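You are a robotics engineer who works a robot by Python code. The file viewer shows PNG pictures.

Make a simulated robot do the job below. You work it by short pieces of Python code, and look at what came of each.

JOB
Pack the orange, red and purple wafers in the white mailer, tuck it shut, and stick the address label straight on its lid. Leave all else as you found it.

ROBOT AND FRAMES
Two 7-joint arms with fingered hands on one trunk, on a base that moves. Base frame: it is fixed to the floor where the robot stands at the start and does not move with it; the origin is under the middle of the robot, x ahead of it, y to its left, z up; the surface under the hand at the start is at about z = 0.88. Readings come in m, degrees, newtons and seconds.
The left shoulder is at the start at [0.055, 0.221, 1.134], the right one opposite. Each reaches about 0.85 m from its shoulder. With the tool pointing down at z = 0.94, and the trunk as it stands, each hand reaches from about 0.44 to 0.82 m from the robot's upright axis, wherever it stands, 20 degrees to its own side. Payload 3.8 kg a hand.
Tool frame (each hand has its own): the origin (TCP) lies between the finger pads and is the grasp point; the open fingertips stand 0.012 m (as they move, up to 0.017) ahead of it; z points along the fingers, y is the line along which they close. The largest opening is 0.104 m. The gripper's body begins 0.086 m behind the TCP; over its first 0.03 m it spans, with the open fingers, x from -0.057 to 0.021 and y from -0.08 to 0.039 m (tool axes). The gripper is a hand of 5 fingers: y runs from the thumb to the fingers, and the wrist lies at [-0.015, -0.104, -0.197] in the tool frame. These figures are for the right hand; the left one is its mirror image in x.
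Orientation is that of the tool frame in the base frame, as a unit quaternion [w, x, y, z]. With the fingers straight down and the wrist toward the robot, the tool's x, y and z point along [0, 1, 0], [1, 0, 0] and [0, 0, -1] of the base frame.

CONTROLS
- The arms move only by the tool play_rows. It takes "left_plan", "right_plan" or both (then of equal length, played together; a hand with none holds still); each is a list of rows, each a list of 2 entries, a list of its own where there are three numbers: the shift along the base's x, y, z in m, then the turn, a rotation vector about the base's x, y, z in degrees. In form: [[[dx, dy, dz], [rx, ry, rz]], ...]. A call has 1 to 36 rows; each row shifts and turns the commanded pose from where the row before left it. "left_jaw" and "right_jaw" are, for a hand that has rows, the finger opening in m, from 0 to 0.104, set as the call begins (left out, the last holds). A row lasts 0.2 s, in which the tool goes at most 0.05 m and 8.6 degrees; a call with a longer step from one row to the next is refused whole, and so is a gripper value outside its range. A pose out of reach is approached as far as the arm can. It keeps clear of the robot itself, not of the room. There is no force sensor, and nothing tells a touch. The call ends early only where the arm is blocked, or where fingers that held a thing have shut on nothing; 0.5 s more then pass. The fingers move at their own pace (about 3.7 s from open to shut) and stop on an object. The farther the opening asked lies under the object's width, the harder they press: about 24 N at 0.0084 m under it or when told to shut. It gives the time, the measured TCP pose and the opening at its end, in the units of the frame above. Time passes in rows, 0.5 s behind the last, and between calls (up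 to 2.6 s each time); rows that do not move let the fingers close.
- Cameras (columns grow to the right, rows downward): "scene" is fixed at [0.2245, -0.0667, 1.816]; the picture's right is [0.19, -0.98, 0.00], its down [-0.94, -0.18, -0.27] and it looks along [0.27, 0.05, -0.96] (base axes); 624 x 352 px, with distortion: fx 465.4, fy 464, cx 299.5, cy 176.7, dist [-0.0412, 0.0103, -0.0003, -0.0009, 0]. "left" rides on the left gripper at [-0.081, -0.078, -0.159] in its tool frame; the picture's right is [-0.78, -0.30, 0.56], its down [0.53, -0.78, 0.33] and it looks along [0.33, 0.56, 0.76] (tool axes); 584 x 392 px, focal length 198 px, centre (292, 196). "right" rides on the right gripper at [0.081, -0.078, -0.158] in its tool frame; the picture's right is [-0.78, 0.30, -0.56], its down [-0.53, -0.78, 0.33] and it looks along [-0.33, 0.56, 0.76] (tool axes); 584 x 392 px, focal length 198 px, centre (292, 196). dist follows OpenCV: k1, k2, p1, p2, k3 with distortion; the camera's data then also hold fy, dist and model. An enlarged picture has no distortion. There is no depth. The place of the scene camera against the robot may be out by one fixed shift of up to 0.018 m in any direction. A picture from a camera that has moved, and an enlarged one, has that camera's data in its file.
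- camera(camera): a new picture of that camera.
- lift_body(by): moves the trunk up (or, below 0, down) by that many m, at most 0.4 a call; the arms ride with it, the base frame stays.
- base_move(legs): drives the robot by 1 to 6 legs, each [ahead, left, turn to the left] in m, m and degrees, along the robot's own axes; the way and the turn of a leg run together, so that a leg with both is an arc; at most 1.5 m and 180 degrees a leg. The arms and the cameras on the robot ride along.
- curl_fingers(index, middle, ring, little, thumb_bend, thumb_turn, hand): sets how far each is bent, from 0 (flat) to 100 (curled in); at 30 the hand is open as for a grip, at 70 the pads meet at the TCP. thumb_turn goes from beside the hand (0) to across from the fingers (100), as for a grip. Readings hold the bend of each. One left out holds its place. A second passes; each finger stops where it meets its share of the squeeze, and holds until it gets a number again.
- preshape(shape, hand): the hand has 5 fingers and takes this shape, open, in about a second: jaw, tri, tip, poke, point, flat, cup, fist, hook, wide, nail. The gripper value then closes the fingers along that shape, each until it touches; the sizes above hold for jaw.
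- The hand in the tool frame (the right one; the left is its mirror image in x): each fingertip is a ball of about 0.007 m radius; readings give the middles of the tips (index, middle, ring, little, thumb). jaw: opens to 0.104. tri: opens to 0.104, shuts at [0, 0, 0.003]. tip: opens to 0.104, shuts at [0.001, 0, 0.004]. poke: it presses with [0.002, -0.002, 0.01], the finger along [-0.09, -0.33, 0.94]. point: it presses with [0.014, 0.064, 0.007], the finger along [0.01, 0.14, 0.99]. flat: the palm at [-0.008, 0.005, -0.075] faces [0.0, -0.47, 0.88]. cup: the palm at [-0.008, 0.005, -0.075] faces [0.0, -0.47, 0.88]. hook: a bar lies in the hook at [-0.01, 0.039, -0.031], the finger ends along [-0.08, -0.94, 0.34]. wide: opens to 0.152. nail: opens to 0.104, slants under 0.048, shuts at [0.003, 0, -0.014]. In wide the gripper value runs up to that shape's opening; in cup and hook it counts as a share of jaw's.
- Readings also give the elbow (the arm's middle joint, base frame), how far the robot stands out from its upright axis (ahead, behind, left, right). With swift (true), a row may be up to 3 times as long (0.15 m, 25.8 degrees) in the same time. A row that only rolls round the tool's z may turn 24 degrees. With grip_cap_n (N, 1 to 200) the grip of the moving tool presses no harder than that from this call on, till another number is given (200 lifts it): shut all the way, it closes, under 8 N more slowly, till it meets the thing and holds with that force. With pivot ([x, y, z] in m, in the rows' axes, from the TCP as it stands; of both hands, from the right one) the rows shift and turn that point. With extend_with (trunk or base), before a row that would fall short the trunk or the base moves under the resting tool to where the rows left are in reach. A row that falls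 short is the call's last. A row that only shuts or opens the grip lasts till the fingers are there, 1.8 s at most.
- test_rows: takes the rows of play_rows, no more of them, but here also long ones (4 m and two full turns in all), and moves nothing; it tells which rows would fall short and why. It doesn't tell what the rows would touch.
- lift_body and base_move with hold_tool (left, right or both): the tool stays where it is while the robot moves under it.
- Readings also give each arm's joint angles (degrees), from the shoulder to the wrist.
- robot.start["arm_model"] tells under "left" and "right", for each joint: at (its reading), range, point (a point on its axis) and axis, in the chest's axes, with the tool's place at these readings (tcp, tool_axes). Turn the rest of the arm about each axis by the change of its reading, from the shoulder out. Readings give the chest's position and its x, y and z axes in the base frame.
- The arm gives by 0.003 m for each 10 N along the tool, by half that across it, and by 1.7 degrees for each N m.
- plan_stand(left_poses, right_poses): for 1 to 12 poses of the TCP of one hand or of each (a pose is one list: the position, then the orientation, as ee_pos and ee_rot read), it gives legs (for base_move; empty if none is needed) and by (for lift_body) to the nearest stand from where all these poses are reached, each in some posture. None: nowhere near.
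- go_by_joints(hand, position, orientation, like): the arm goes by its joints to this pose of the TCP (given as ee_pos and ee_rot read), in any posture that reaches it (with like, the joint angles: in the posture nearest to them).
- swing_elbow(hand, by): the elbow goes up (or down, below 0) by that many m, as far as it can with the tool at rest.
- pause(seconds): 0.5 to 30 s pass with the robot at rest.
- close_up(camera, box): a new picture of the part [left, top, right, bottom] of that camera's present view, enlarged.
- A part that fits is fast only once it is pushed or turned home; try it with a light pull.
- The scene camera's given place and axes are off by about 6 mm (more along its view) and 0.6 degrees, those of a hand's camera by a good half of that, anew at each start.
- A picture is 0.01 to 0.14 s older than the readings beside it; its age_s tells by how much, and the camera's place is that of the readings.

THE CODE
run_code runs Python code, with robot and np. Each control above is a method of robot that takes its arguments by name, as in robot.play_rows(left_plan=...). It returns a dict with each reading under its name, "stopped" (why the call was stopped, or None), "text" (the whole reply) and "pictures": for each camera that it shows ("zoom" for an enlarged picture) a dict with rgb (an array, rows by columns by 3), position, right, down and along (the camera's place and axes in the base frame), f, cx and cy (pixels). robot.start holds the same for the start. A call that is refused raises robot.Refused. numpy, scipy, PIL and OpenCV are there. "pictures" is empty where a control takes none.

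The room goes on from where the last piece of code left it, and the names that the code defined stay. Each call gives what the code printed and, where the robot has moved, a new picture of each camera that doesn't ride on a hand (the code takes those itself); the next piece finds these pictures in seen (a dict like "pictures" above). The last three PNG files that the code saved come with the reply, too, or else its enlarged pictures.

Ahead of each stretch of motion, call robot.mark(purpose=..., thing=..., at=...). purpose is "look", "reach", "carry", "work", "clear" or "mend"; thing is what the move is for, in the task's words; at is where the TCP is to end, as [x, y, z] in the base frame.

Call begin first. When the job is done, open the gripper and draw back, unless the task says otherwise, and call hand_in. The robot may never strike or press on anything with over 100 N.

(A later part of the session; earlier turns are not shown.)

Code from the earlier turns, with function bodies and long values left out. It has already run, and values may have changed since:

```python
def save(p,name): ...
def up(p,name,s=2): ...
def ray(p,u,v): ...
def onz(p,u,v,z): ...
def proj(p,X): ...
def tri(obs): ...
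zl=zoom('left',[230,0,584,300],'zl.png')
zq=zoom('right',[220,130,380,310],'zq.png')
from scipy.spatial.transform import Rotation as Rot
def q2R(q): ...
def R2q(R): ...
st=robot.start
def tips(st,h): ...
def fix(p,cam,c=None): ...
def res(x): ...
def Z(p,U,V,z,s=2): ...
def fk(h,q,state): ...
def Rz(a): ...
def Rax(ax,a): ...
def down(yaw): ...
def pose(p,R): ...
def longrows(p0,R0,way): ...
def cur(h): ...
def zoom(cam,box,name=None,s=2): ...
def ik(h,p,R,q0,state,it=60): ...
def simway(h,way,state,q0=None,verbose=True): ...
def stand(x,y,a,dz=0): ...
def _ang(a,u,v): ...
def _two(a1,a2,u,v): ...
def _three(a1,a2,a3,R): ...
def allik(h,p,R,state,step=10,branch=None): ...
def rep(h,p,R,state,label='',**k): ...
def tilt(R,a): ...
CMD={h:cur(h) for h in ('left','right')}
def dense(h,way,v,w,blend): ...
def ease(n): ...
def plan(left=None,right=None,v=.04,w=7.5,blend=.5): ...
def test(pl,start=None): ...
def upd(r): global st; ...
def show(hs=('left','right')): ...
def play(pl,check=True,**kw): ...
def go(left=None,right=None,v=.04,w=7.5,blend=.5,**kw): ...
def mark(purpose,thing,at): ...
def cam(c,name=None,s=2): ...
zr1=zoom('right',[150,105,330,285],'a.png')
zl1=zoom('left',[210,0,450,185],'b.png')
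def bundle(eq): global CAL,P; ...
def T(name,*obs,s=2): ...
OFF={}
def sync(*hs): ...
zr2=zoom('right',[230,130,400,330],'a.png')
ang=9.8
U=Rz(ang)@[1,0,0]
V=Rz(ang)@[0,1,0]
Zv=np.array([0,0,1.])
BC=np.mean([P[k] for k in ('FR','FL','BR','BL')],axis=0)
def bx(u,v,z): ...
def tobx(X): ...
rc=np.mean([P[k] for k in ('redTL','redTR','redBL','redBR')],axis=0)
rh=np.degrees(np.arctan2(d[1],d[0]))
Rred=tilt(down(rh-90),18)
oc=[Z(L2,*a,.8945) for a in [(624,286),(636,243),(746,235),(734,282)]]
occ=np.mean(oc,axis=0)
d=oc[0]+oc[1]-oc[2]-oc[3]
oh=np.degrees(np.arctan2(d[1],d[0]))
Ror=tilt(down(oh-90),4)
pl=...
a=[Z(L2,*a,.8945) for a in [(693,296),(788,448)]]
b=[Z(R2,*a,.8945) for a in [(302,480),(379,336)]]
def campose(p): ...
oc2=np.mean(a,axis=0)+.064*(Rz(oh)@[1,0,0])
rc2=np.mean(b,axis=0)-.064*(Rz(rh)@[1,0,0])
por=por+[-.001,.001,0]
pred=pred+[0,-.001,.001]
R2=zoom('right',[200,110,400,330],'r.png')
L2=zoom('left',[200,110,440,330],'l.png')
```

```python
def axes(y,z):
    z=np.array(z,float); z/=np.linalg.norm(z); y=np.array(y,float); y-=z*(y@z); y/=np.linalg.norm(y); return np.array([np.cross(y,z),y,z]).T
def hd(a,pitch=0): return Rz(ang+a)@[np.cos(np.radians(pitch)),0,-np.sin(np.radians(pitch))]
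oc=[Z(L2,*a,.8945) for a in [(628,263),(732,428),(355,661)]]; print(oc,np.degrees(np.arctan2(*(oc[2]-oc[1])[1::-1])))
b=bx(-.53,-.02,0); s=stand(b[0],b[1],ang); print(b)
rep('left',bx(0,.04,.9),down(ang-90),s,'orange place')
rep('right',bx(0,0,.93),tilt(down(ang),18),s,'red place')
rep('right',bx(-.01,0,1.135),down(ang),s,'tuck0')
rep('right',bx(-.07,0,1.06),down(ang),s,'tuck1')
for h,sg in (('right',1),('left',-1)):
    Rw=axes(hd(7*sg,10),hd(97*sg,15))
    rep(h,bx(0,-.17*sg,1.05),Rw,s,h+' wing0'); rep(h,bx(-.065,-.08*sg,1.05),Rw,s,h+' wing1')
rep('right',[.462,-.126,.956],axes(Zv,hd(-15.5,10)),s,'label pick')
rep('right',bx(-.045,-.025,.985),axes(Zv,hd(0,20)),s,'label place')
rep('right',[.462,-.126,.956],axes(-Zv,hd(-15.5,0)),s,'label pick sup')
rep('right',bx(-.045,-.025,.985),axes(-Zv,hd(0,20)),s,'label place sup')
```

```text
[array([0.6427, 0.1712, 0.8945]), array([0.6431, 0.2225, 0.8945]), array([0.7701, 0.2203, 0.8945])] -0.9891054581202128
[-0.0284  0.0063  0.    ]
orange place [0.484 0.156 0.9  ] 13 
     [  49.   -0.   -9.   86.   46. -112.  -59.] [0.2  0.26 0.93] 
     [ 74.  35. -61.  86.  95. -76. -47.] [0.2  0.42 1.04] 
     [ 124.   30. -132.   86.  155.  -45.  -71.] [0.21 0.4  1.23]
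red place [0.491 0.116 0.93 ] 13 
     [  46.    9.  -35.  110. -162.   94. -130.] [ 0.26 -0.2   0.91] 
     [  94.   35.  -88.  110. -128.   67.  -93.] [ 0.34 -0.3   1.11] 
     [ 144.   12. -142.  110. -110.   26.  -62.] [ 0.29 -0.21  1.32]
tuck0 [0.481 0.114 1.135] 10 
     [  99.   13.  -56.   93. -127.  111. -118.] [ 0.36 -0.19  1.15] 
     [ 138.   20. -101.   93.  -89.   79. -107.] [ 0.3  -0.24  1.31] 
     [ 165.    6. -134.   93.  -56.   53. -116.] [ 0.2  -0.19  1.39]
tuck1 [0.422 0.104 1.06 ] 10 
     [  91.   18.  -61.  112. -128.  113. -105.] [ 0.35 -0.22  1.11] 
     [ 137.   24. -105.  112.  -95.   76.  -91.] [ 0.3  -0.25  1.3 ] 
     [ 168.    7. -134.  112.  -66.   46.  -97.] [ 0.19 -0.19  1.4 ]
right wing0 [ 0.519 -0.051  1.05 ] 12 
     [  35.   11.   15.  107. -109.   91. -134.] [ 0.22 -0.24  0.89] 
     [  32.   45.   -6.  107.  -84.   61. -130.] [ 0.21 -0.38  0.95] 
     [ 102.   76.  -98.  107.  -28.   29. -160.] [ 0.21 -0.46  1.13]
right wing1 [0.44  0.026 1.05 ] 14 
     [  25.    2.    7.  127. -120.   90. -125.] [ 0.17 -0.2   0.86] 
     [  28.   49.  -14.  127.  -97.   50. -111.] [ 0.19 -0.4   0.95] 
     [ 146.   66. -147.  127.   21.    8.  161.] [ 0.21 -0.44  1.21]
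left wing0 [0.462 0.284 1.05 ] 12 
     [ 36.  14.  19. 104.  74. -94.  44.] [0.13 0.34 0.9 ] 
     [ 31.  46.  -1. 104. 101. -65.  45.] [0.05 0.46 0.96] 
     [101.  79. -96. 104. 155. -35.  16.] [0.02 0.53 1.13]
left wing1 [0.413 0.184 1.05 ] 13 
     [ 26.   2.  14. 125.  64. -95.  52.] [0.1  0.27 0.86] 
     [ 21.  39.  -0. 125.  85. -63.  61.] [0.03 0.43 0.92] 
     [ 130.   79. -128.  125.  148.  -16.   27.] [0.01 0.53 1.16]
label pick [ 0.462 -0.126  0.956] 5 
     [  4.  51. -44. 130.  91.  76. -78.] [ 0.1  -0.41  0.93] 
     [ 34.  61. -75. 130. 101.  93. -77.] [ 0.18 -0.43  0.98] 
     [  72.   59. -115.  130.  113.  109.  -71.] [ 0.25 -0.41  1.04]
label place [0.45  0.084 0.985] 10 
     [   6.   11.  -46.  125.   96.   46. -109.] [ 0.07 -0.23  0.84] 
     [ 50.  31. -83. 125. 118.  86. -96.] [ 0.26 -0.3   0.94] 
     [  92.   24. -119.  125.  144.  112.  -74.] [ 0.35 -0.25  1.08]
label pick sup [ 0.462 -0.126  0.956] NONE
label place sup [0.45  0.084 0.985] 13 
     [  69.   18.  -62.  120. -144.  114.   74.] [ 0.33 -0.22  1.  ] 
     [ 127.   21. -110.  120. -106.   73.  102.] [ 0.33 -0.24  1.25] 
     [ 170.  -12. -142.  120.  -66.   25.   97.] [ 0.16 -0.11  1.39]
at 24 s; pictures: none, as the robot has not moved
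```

```python
mark('carry','orange wafer and red wafer',bx(-.002,.042,.903))
go(left=[(por+[0,.01,.09],Ror),([.695,.30,1.0],Ror),([.68,.39,1.0],down(-90))],right=[(pred+[-.01,.003,.115],Rred)])
r=robot.base_move(legs=[[-.183,-.018,9.7]]); upd(r); print(r['stopped'],r['robot x, y, heading'],r['chest position'],r['chest axes'],r['left_width'],r['right_width'])
R2=cam('right','r.png'); L2=cam('left','l.png')
print(cur('left')[0],campose(L2)[0],cur('right')[0],campose(R2)[0])
```

```text
t 26.3 stopped None
left [0.6788 0.3905 0.9992] err [-0.0012  0.0005 -0.0008] 0.1 deg w 0.0423 q [73.0, 53.4, -35.4, 70.3, 101.3, -107.2, -72.4] elb [0.3864, 0.4866, 1.0759]
right [ 0.7435 -0.4038  1.0159] err [ 0.0011  0.0002 -0.0011] 0.3 deg w 0.0423 q [127.0, 63.7, -115.4, 93.0, -118.3, 88.1, -63.2] elb [0.3496, -0.4286, 1.196]
None [-0.0312, 0.0068, 10.0] [-0.0172, 0.0093, 1.1408] [[0.9728, 0.1742, -0.1526], [-0.1763, 0.9843, 0.0001], [0.1503, 0.0268, 0.9883]] 0.0428 0.043
[0.4239 0.4424 1.0009] [0.4216 0.4418 1.0018] [ 0.625  -0.3281  1.0169] [ 0.6252 -0.3298  1.0197]
at 28 s; pictures: scene, r.png, l.png
```

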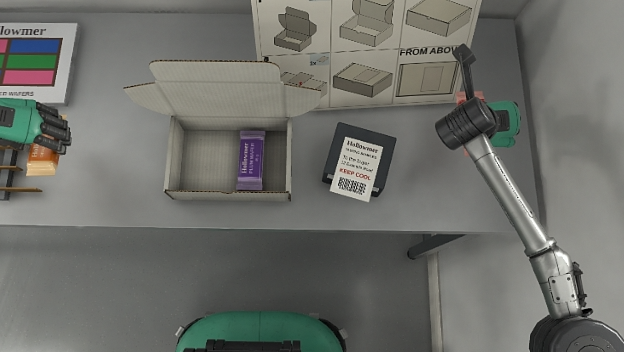

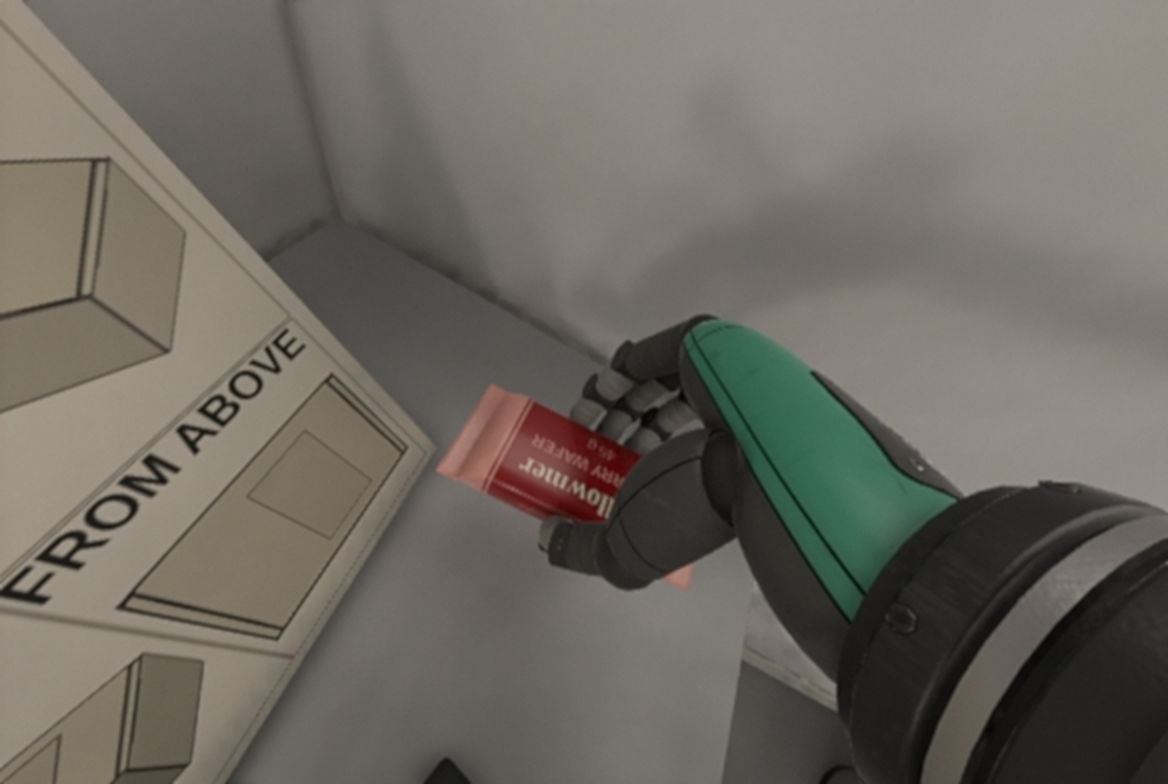

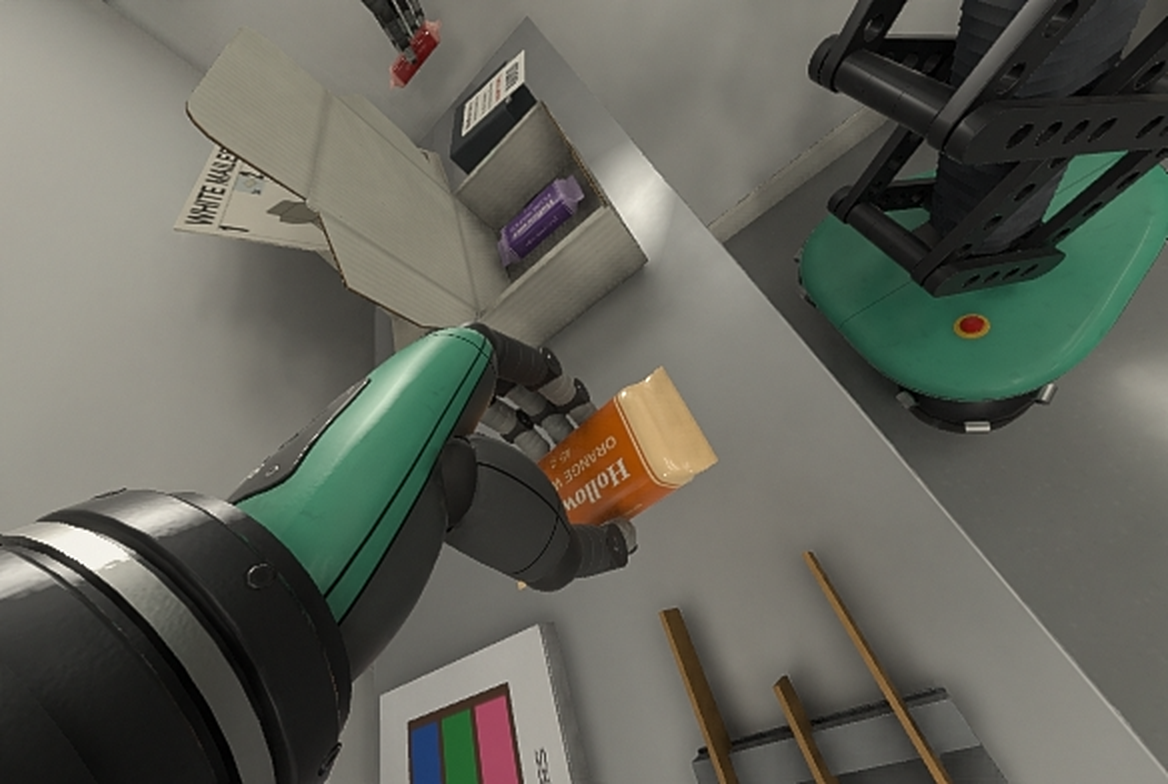

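```python
for h,p in (('left',L2),('right',R2)): CMD[h]=((campose(p)[0]+cur(h)[0])/2,cur(h)[1])
Rop=tilt(down(ang-92.5),4)
mark('carry','orange wafer',bx(-.002,.046,.902))
go(left=[(bx(-.012,.07,1.005),Rop),(bx(-.008,.046,.985),Rop)])
L2=zoom('left',[180,60,460,340],'l.png'); S2=zoom('scene',[140,80,320,215],'s.png')
```

```text
t 31.4 stopped None
left [0.4784 0.1614 0.9845] err [ 0.0036  0.0012 -0.0005] 0.3 deg w 0.0428 q [73.6, 30.1, -45.6, 88.6, 89.3, -89.8, -44.5] elb [0.2021, 0.403, 1.0398]
at 31 s; pictures: scene, l.png, s.png
```

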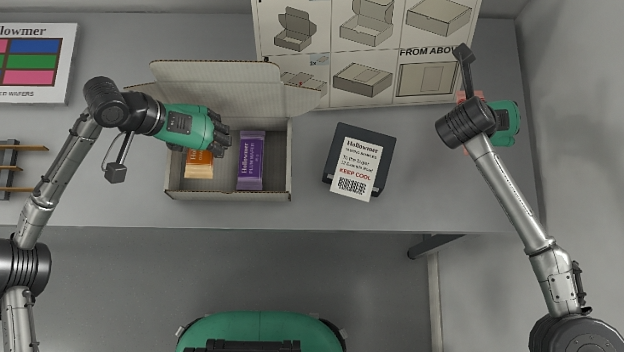

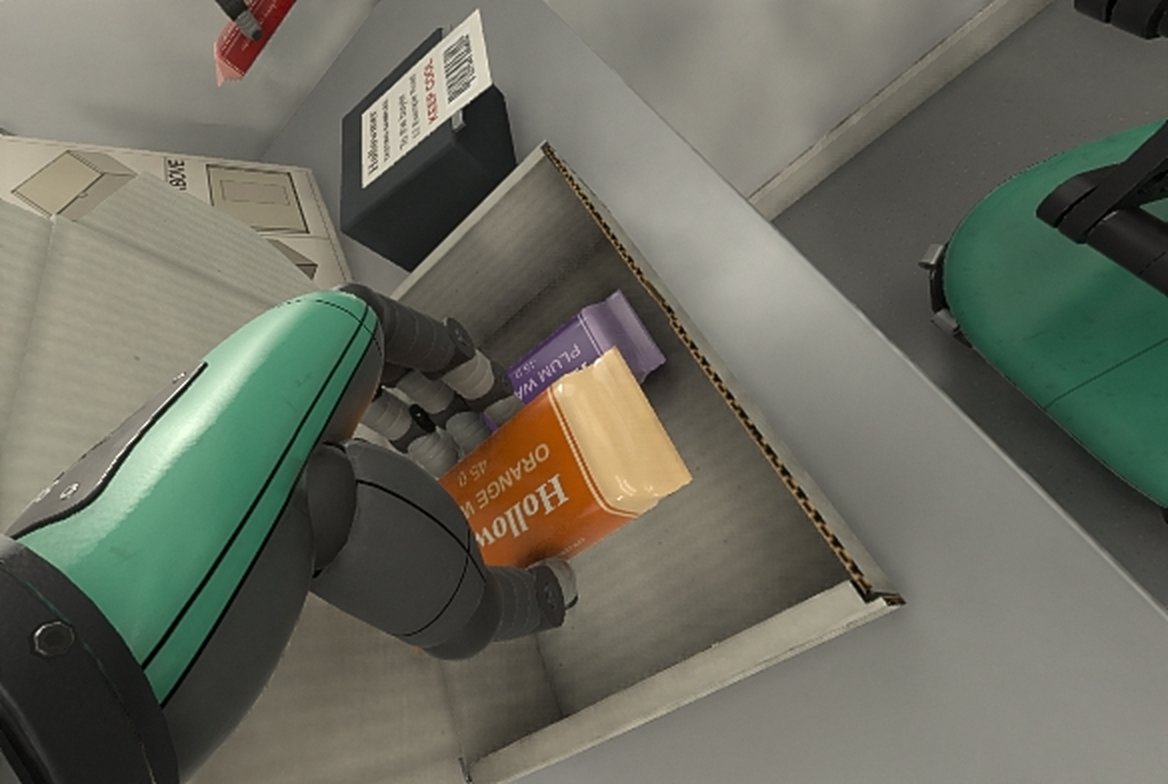

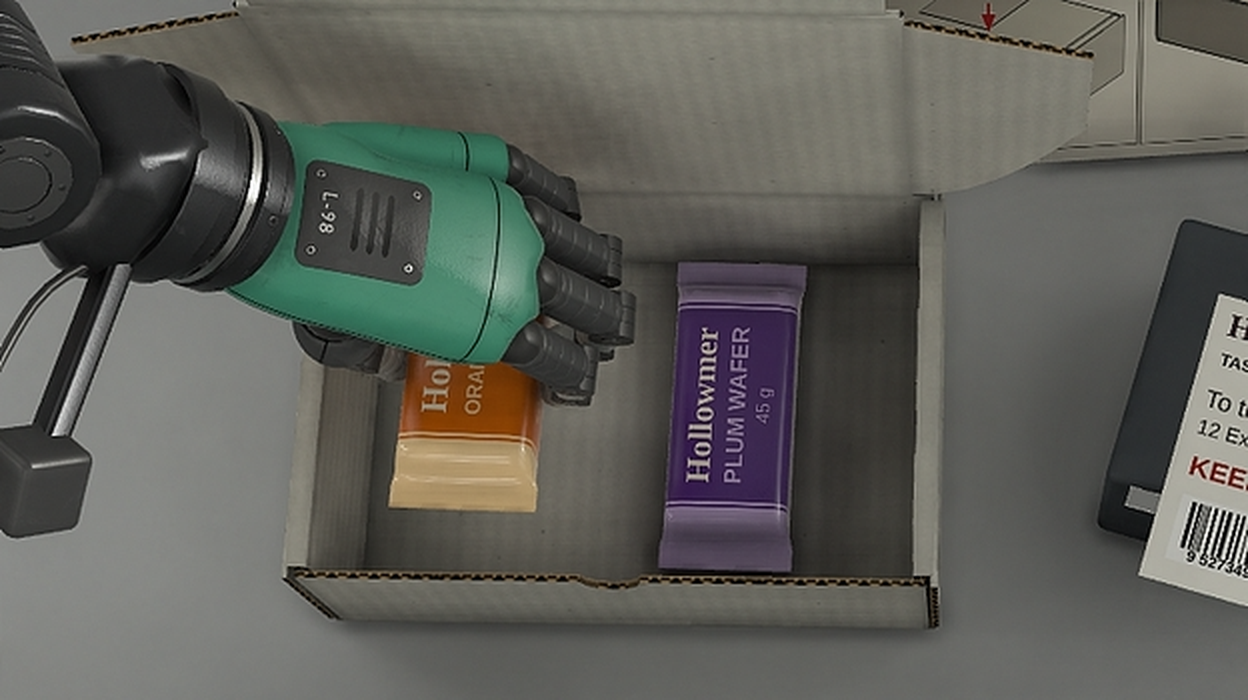

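```python
for a,b in (((614,346),(536,512)),((692,480),(389,507)),((619,290),(793,571)),((666,359),(659,569))):
    print(tobx(T('c',(L2,*a),(S2,*b))), tobx(Z(L2,*a,.981)), tobx(Z(L2,*a,.8975)))
print(tobx(Z(L2,905,603,.955)),tobx(Z(L2,545,141,.955)), tobx(campose(L2)[0]),tobx(cur('left')[0]))
print([tobx(Z(S2,*a,.8975)) for a in [(678,262),(807,265),(793,571),(659,569)]],[tobx(Z(S2,*a,.981)) for a in [(536,512),(389,507)]])
```

```text
c [0.4285 0.1292 0.9821] [0.0001 0.0001]
[-0.0589  0.0234  0.9821] [-0.0586  0.0226  0.981 ] [-0.0401 -0.0326  0.8975]
c [0.4202 0.181  0.9827] [0.0001 0.0001]
[-0.0582  0.0758  0.9827] [-0.0578  0.0753  0.981 ] [-0.0388  0.0479  0.8975]
c [0.4446 0.0455 0.894 ] [0.0002 0.0002]
[-0.0573 -0.0619  0.894 ] [-0.0703  0.0053  0.981 ] [-0.058  -0.0591  0.8975]
c [0.4351 0.097  0.8957] [0.0002 0.0002]
[-0.0579 -0.0095  0.8957] [-0.0706  0.0385  0.981 ] [-0.0584 -0.0084  0.8975]
[-0.0825  0.1222  0.955 ] [-0.077  -0.1188  0.955 ] [-0.0055  0.0472  0.9842] [-0.0042  0.0466  0.9845]
[array([ 0.0704, -0.0104,  0.8975]), array([ 0.0701, -0.0628,  0.8975]), array([-0.0579, -0.0622,  0.8975]), array([-0.0581, -0.0097,  0.8975])] [array([-0.0587,  0.0236,  0.981 ]), array([-0.0579,  0.0763,  0.981 ])]
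at 31 s; pictures: none, as the robot has not moved
```

```python
go(left=[(bx(-.0085,.042,.902),Rop)],v=.025)
mark('clear','orange wafer',bx(-.01,.042,1.02))
play({'left':[CMD['left']]*2},left_jaw=.064)
L3=zoom('left',[180,60,460,340],'l.png')
def intool(p,U_,V_,x):
    t,Rt=campose(p); o,d=ray(fix(p,p['cam']),(U_+.5)/2-.5,(V_+.5)/2-.5); o=Rt.T@(o-t); d=Rt.T@d; return o+d*(x-o[0])/d[0]
print('bend30',[intool(zl,*a) for a in [(357,463,-.017),(385,472,-.014),(392,487,-.006)]])
print('bend30R',[intool(zq,*a) for a in [(645,190,.017),(595,207,.014),(585,240,.006)]])
print('bend40R',[intool(zr1,*a) for a in [(910,292,.017),(848,335,.014),(831,386,.006)]])
print('bend54R',[intool(zr2,*a) for a in [(570,183,.017),(510,245,.014),(497,297,.006)]])
```

```text
t 32.9 stopped None
left [0.4797 0.1541 0.9007] err [ 0.0047 -0.002  -0.0013] 0.3 deg w 0.0422 q [65.6, 31.2, -49.2, 89.0, 85.4, -81.8, -49.2] elb [0.1884, 0.4033, 1.0081]
t 34.3 stopped None
left [0.4796 0.1543 0.9006] err [ 0.0046 -0.0018 -0.0014] 0.3 deg w 0.0668 q [65.6, 31.2, -49.2, 89.1, 85.4, -81.8, -49.1] elb [0.1884, 0.4033, 1.0081]
bend30 [array([-0.017 ,  0.0406, -0.0398]), array([-0.014 ,  0.0522, -0.0142]), array([-0.006 ,  0.0594,  0.0046])]
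bend30R [array([ 0.017 ,  0.0421, -0.0364]), array([ 0.014 ,  0.0544, -0.0098]), array([0.006 , 0.0577, 0.0063])]
bend40R [array([ 0.017 ,  0.0438, -0.0371]), array([ 0.014 ,  0.0486, -0.0091]), array([0.006 , 0.0457, 0.0073])]
bend54R [array([ 0.017 ,  0.04  , -0.0336]), array([ 0.014 ,  0.0351, -0.0076]), array([0.006 , 0.0288, 0.0062])]
at 34 s; pictures: scene, l.png
```

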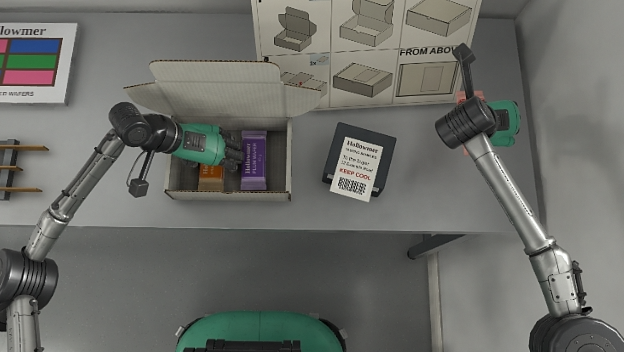

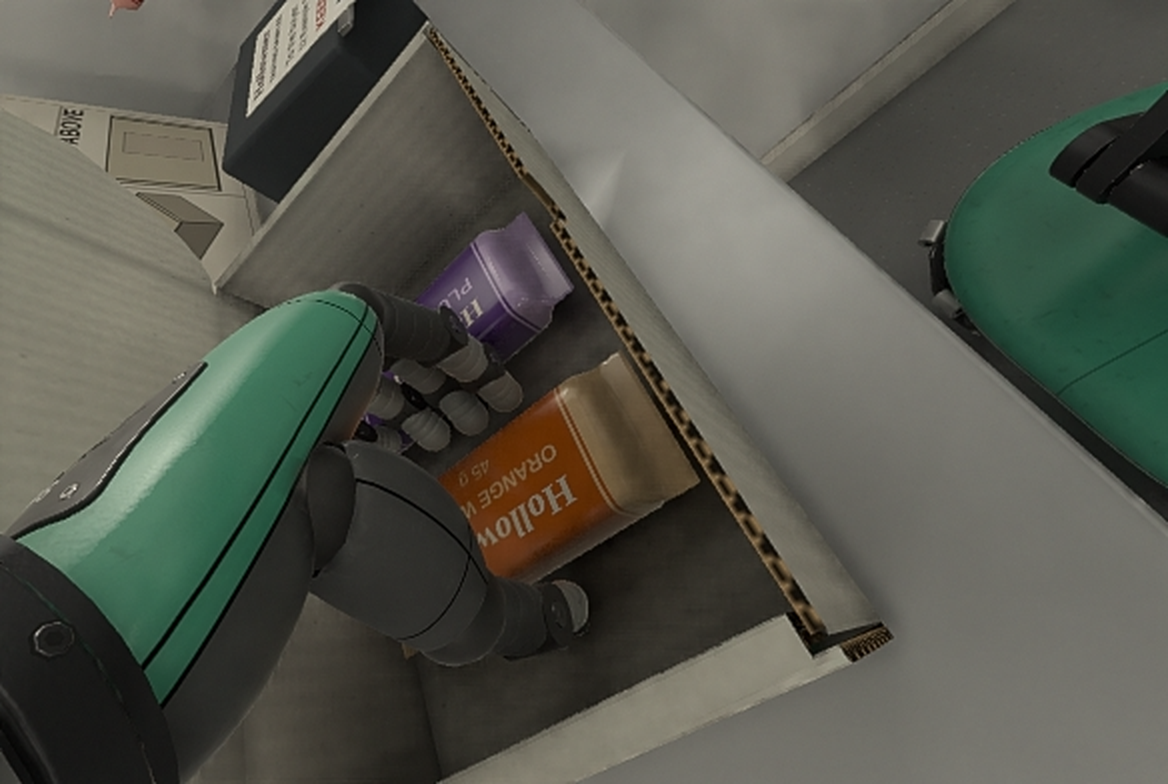

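```python
CMD['left']=(CMD['left'][0]+[.004,-.001,-.001],CMD['left'][1])
PAD=np.array([0,.046,-.009])
def wingR(sg,zh,pitch=5): return axes(hd((zh-90)*sg),hd(zh*sg,pitch))
RwL=wingR(-1,58); pwL=bx(.076,.172+.035,1.052)-RwL@PAD
Rrp=tilt(down(ang+3),18)
pl=plan(left=[(bx(-.014,.044,1.03),Rop),(bx(-.03,.2,1.06),Rot.from_rotvec(.6*Rot.from_matrix(RwL@Rop.T).as_rotvec()).as_matrix()@Rop),(pwL,RwL)],
        right=[(bx(-.02,-.25,1.02),tilt(down(-25),18)),(bx(-.005,.008,1.015),Rrp),(bx(0,.012,.985),Rrp)])
tp=np.array([[-.006,.066,.01],[.011,.074,.0],[.05,.064,-.015],[0,-.066,.008]])
for (p,R),(p2,R2_) in zip(pl['left'],pl['right']): print(np.round([tobx(p+R@t) for t in tp],3).tolist(), np.round(tobx(p2),2))
print(test(pl))
```

```text
[[-0.014, -0.025, 0.902], [0.002, -0.034, 0.913], [0.04, -0.025, 0.931], [-0.002, 0.107, 0.904]] [ 0.05 -0.46  1.02]
[[-0.016, -0.024, 0.929], [0.0, -0.033, 0.94], [0.039, -0.025, 0.958], [-0.004, 0.107, 0.931]] [ 0.05 -0.44  1.02]
[[-0.018, -0.023, 0.967], [-0.002, -0.032, 0.978], [0.036, -0.024, 0.996], [-0.007, 0.108, 0.969]] [ 0.04 -0.42  1.02]
[[-0.021, -0.021, 1.003], [-0.005, -0.03, 1.014], [0.034, -0.021, 1.032], [-0.01, 0.11, 1.005]] [ 0.04 -0.4   1.02]
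[[-0.02, -0.014, 1.024], [-0.003, -0.021, 1.035], [0.035, -0.01, 1.051], [-0.015, 0.118, 1.019]] [ 0.03 -0.38  1.02]
[[-0.016, -0.002, 1.033], [0.002, -0.007, 1.043], [0.04, 0.009, 1.057], [-0.023, 0.13, 1.018]] [ 0.02 -0.36  1.02]
[[-0.011, 0.012, 1.041], [0.007, 0.009, 1.051], [0.044, 0.029, 1.061], [-0.03, 0.141, 1.016]] [ 0.01 -0.34  1.02]
[[-0.007, 0.027, 1.048], [0.012, 0.026, 1.057], [0.048, 0.05, 1.064], [-0.038, 0.151, 1.014]] [ 0.01 -0.33  1.02]
[[-0.002, 0.042, 1.055], [0.017, 0.044, 1.063], [0.051, 0.071, 1.066], [-0.045, 0.16, 1.013]] [ 0.   -0.31  1.02]
[[0.002, 0.058, 1.062], [0.022, 0.063, 1.069], [0.053, 0.092, 1.068], [-0.052, 0.168, 1.013]] [-0.01 -0.29  1.02]
[[0.007, 0.075, 1.068], [0.026, 0.082, 1.074], [0.055, 0.114, 1.069], [-0.059, 0.176, 1.013]] [-0.01 -0.27  1.02]
[[0.011, 0.093, 1.073], [0.03, 0.102, 1.077], [0.055, 0.135, 1.069], [-0.066, 0.183, 1.014]] [-0.02 -0.25  1.02]
[[0.015, 0.112, 1.078], [0.033, 0.122, 1.08], [0.055, 0.157, 1.068], [-0.072, 0.19, 1.016]] [-0.02 -0.22  1.02]
[[0.018, 0.131, 1.082], [0.036, 0.143, 1.083], [0.054, 0.178, 1.066], [-0.077, 0.196, 1.018]] [-0.02 -0.2   1.02]
[[0.022, 0.15, 1.085], [0.038, 0.164, 1.084], [0.053, 0.199, 1.064], [-0.082, 0.202, 1.022]] [-0.02 -0.18  1.02]
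[[0.026, 0.168, 1.087], [0.041, 0.182, 1.085], [0.052, 0.217, 1.061], [-0.085, 0.206, 1.025]] [-0.01 -0.15  1.02]
[[0.035, 0.176, 1.087], [0.049, 0.192, 1.082], [0.056, 0.225, 1.055], [-0.08, 0.2, 1.027]] [-0.01 -0.13  1.02]
[[0.047, 0.18, 1.084], [0.059, 0.196, 1.078], [0.062, 0.228, 1.048], [-0.073, 0.189, 1.029]] [-0.01 -0.1   1.02]
[[0.058, 0.184, 1.081], [0.069, 0.201, 1.073], [0.067, 0.23, 1.041], [-0.064, 0.179, 1.031]] [-0.01 -0.08  1.02]
[[0.069, 0.188, 1.077], [0.077, 0.205, 1.067], [0.072, 0.231, 1.033], [-0.055, 0.169, 1.034]] [-0.01 -0.06  1.02]
[[0.078, 0.192, 1.073], [0.085, 0.208, 1.061], [0.076, 0.231, 1.025], [-0.045, 0.159, 1.038]] [-0.01 -0.03  1.02]
[[0.087, 0.195, 1.068], [0.092, 0.211, 1.054], [0.08, 0.23, 1.018], [-0.034, 0.15, 1.042]] [-0.01 -0.01  1.01]
[[0.096, 0.198, 1.062], [0.098, 0.213, 1.047], [0.083, 0.228, 1.01], [-0.022, 0.141, 1.046]] [-0.  0.  1.]
[[0.101, 0.2, 1.058], [0.102, 0.215, 1.042], [0.085, 0.226, 1.005], [-0.014, 0.136, 1.049]] [-0.    0.01  0.99]
[[0.103, 0.201, 1.056], [0.104, 0.215, 1.04], [0.086, 0.225, 1.003], [-0.01, 0.133, 1.051]] [-0.    0.01  0.98]
every row is in reach
at 34 s; pictures: scene
```

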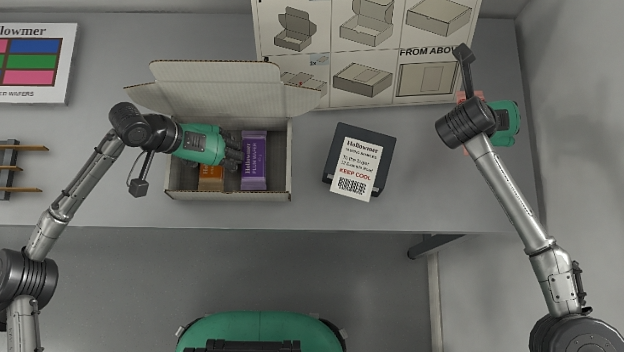

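```python
pl=plan(left=[(bx(-.014,.044,1.03),Rop),(bx(-.04,.23,1.06),Rot.from_rotvec(.6*Rot.from_matrix(RwL@Rop.T).as_rotvec()).as_matrix()@Rop),(pwL,RwL)],
        right=[(bx(-.02,-.25,1.02),tilt(down(-25),18)),(bx(-.005,.008,1.015),Rrp),(bx(0,.012,.975),Rrp)],w=8.2)
mark('carry','red wafer',bx(.004,.012,.93))
play(pl)
L3=cam('left','l.png'); R3=cam('right','r.png'); S3=zoom('scene',[140,80,320,215],'s.png')
```

```text
t 39.8 stopped None
left [0.4985 0.2978 1.0499] err [-0.0033  0.002  -0.0013] 0.1 deg w 0.0668 q [53.5, 79.8, -57.0, 123.7, 163.4, 21.0, 2.7] elb [-0.0039, 0.5271, 1.0921]
right [0.4922 0.1297 0.9718] err [ 0.0037  0.0017 -0.0032] 0.3 deg w 0.0426 q [117.5, 31.5, -106.8, 106.8, -111.9, 54.4, -90.5] elb [0.3316, -0.2844, 1.2096]
at 40 s; pictures: scene, l.png, r.png, s.png
```

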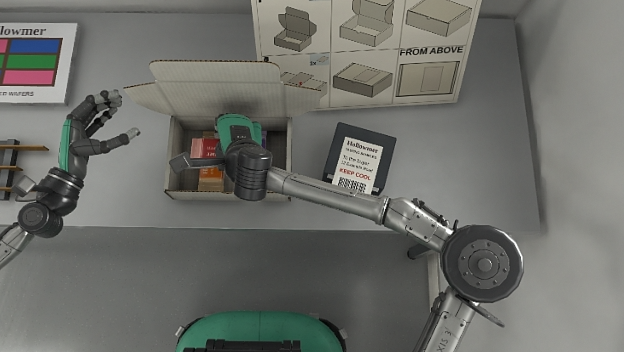

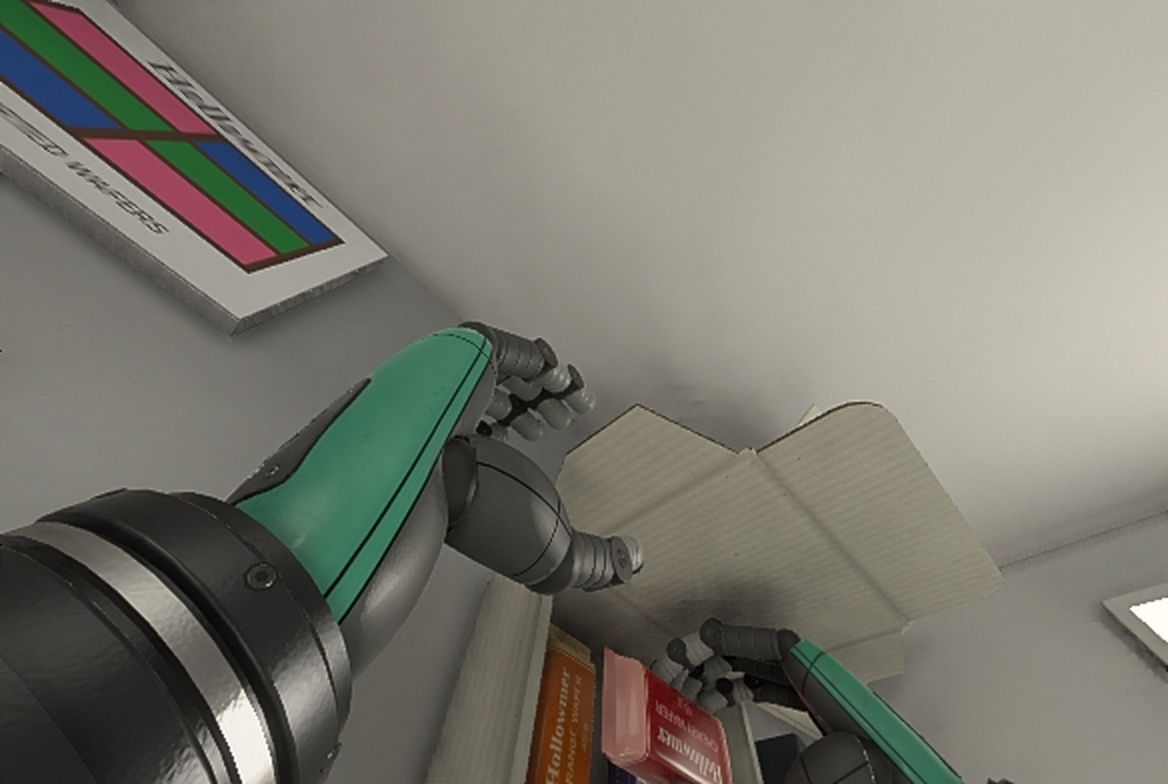

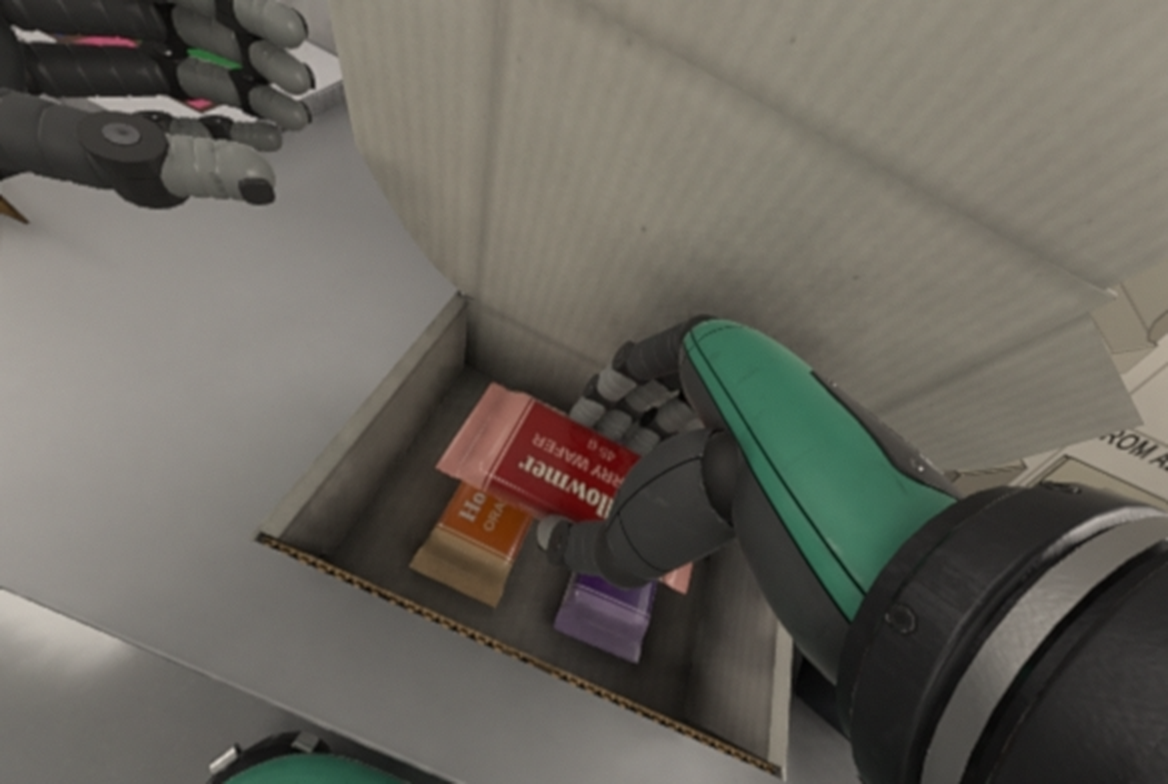

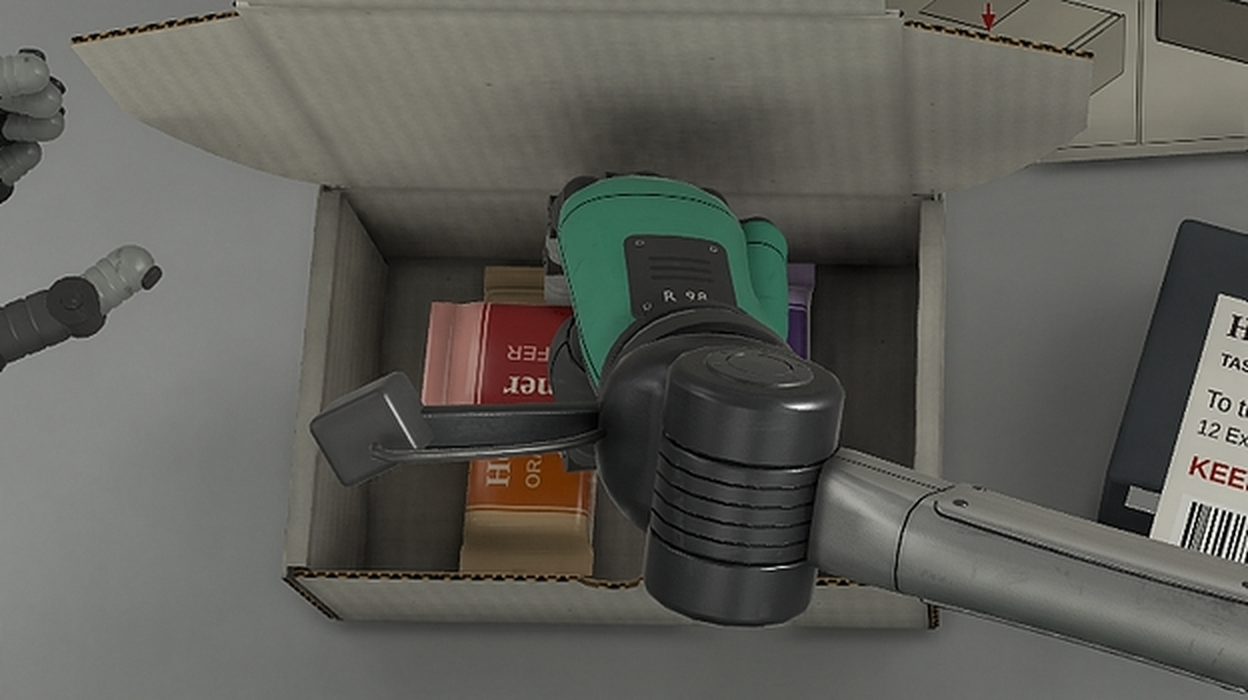

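```python
print(tobx(T('c',(L3,603,648),(R3,493,383),(S3,429,302))),tobx(T('c',(L3,601,752),(R3,437,469))))
print(tobx(T('or',(R3,411,566),(S3,459,571))),tobx(T('orH',(R3,466,517),(S3,497,480),(L3,551,779))))
print(tobx(campose(R3)[0]),tobx(campose(L3)[0]),tobx(CMD['left'][0]))
go(right=[(bx(.004,.012,.929),Rrp)],v=.02)
mark('clear','red wafer',bx(0,.012,1.03))
play({'right':[CMD['right']]*2},right_jaw=.066)
L3=cam('left','l.png'); R3=cam('right','r.png'); S3=zoom('scene',[140,80,320,215],'s.png')
```

```text
c [0.5039 0.1905 0.9649] [0.0013 0.0014 0.0014]
c [0.4533 0.1809 0.9653] [0.0003 0.0003]
[0.0259 0.0709 0.9649] [-0.0256  0.0701  0.9653]
or [0.4202 0.1726 0.8968] [0.0012 0.0012]
orH [0.4555 0.1641 0.9099] [0.001  0.0006 0.001 ]
[-0.0597  0.0676  0.8968] [-0.0264  0.0531  0.9099]
[0.0048 0.0107 0.9742] [0.0382 0.1753 1.0516] [0.0417 0.175  1.0512]
t 41.1 stopped None
right [0.4942 0.1314 0.9282] err [ 0.0018  0.0027 -0.0008] 0.5 deg w 0.0437 q [112.9, 30.4, -109.2, 105.9, -118.6, 51.6, -87.2] elb [0.3398, -0.2787, 1.1896]
t 42.4 stopped None
right [0.4956 0.1314 0.927 ] err [ 0.0032  0.0027 -0.002 ] 0.3 deg w 0.0656 q [112.8, 30.3, -109.3, 105.9, -118.8, 51.7, -87.0] elb [0.3391, -0.2767, 1.1933]
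at 42 s; pictures: scene, l.png, r.png, s.png
```

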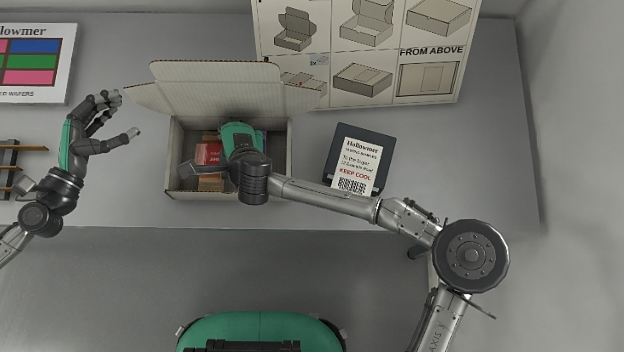

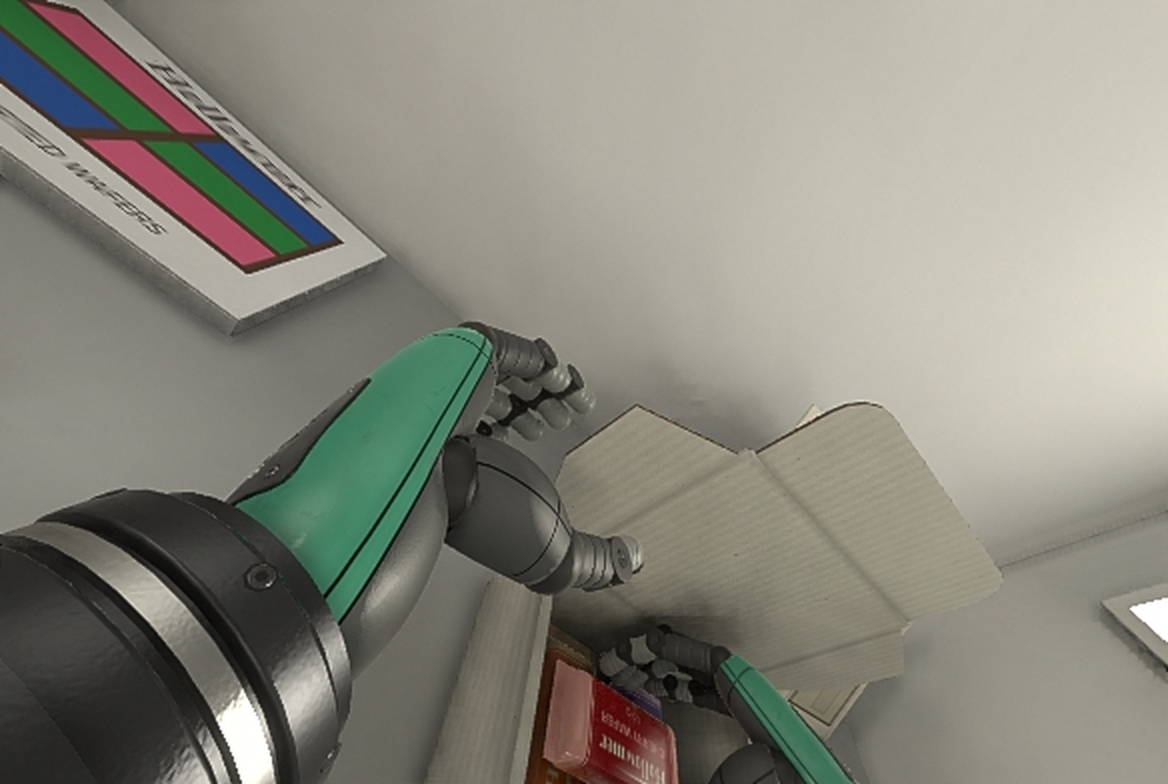

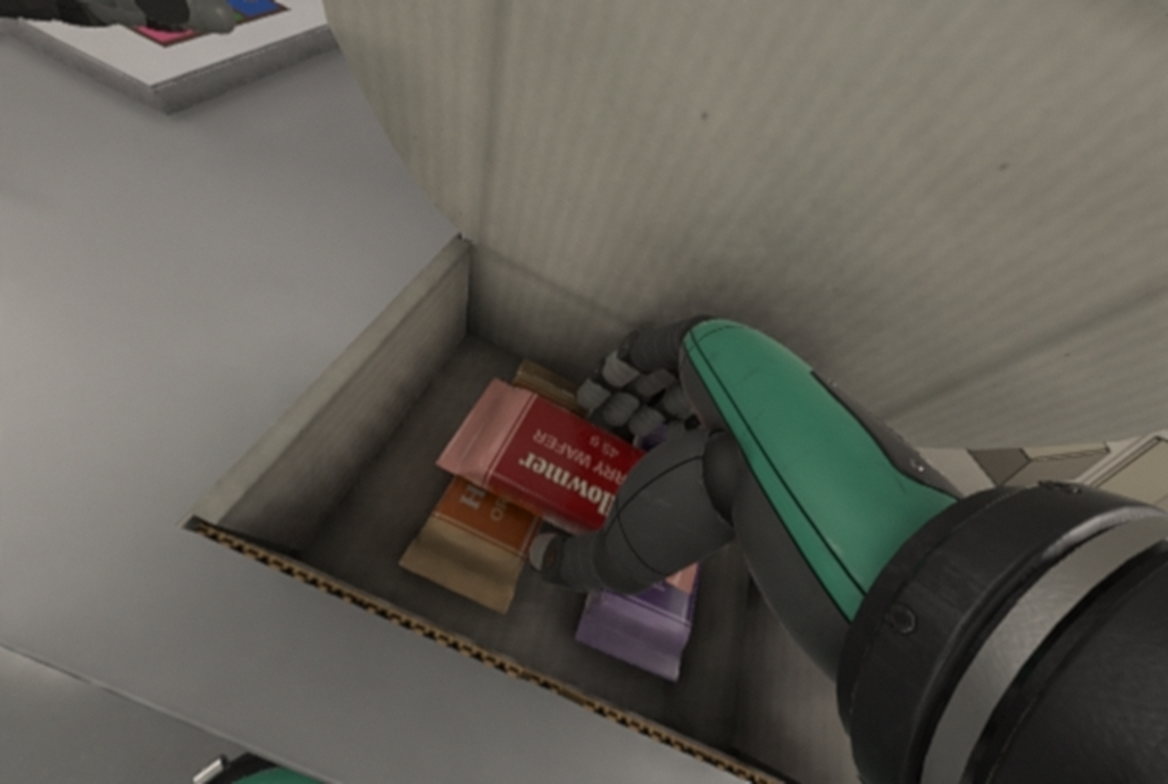

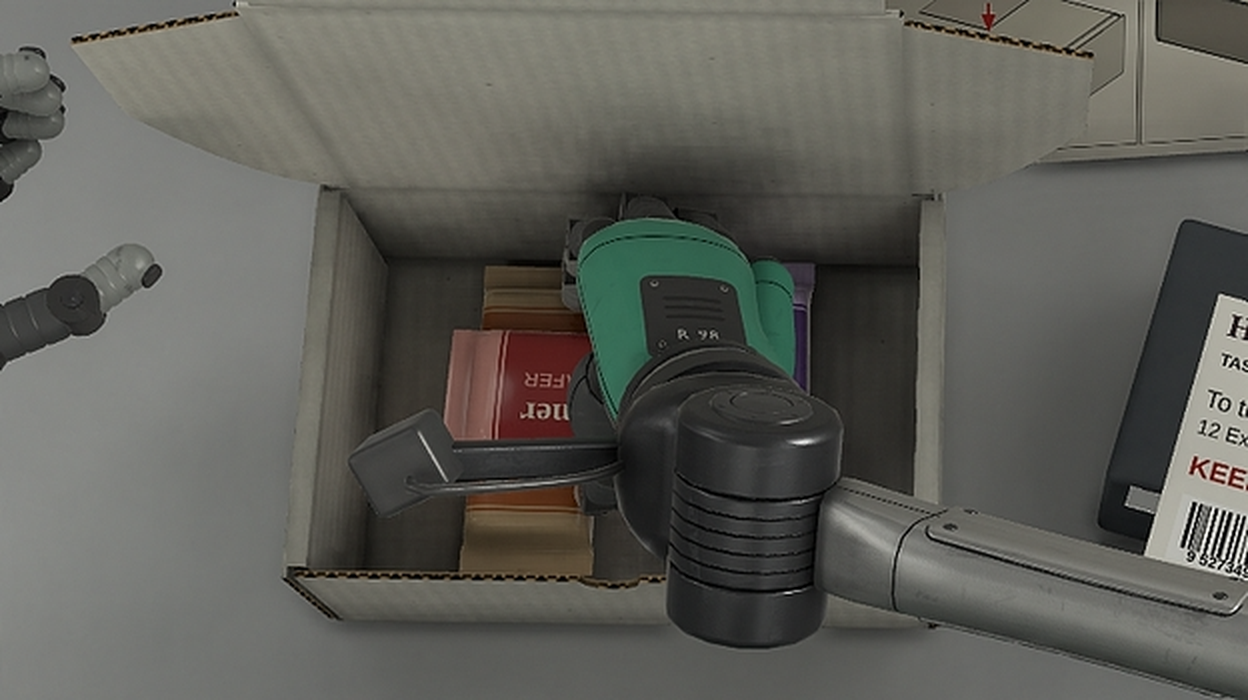

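```python
def onu(p,U_,V_,u):
    o,d=ray(fix(p,p['cam']),(U_+.5)/2-.5,(V_+.5)/2-.5); return tobx(o+d*((u-(o-BC)@U)/(d@U)))
print('tuck top',onu(L3,885,409,.076),onu(L3,960,505,.076),onu(zl1,160,70,.076),onu(zl,450,140,.076),'side',onu(L3,800,428,.076),'crease',onu(L3,757,453,.076))
print('wing',[onu(zl1,*a,.076) for a in [(327,413),(339,635),(437,715),(490,710),(525,690),(540,660)]])
CMD['right']=(CMD['right'][0]+[.003,.001,-.001],CMD['right'][1]); CMD['left']=(CMD['left'][0]+[-.003,0,0],CMD['left'][1])
def pit(a): return Rax(V,-a)@down(ang)
Rf=pit(8); print(Rf)
mark('reach','front flap of the mailer',bx(-.005,.04,1.14))
go(right=[(bx(.002,.013,1.0),Rrp),(bx(-.042,.04,1.158),Rf)],left=[CMD['left']],left_jaw=.104)
r=robot.curl_fingers(hand='right',index=0,middle=0,ring=0,little=0,thumb_bend=10,thumb_turn=10); upd(r); print(r['right_fingertips'],r['right_bend'])
print([tobx(t) for t in tips(st,'right')],[tobx(t) for t in tips(st,'left')])
L3=cam('left','l.png'); R3=cam('right','r.png')
```

```text
tuck top [0.076  0.0864 1.1714] [ 0.076  -0.0047  1.1751] [0.076  0.0691 1.1727] [ 0.076  -0.0026  1.1722] side [0.076  0.1024 1.1337] crease [0.076  0.1017 1.1074]
wing [array([0.076 , 0.1094, 1.0987]), array([0.076 , 0.1724, 1.0763]), array([0.076 , 0.173 , 1.0236]), array([0.076 , 0.1553, 0.9915]), array([0.076 , 0.1346, 0.9679]), array([0.076 , 0.1155, 0.9586])]
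[[-0.1702  0.9758  0.1371]
 [ 0.9854  0.1686  0.0237]
 [-0.      0.1392 -0.9903]]
t 44.4 stopped None
left [0.4987 0.2976 1.0501] err [-0.0001  0.0018 -0.0011] 0.2 deg w 0.0976 q [53.5, 79.7, -57.0, 123.6, 163.3, 21.0, 2.8] elb [-0.0039, 0.5271, 1.0921]
right [0.4433 0.1472 1.159 ] err [ 0.001  -0.0013  0.001 ] 0.1 deg w 0.0658 q [139.2, 16.8, -96.8, 98.3, -95.8, 82.9, -97.6] elb [0.2907, -0.2186, 1.3173]
[[0.0078, 0.059, 0.0016], [-0.0113, 0.0612, 0.0035], [-0.029, 0.0627, -0.0026], [-0.0465, 0.0548, -0.0185], [0.0145, -0.0718, -0.0036]] [33.0, 29.0, 29.0, 33.0, 23.0, 88.0]
[array([0.0178, 0.0463, 1.1655]), array([0.0202, 0.0272, 1.1639]), array([0.0209, 0.0095, 1.1701]), array([ 0.0109, -0.008 ,  1.1847]), array([-0.1125,  0.0528,  1.1521])] [array([0.088 , 0.2029, 1.0555]), array([0.0908, 0.2064, 1.0392]), array([0.0883, 0.2109, 1.0223]), array([0.0756, 0.2264, 1.0095]), array([-0.0096,  0.1442,  1.0501])]
at 46 s; pictures: scene, l.png, r.png
```

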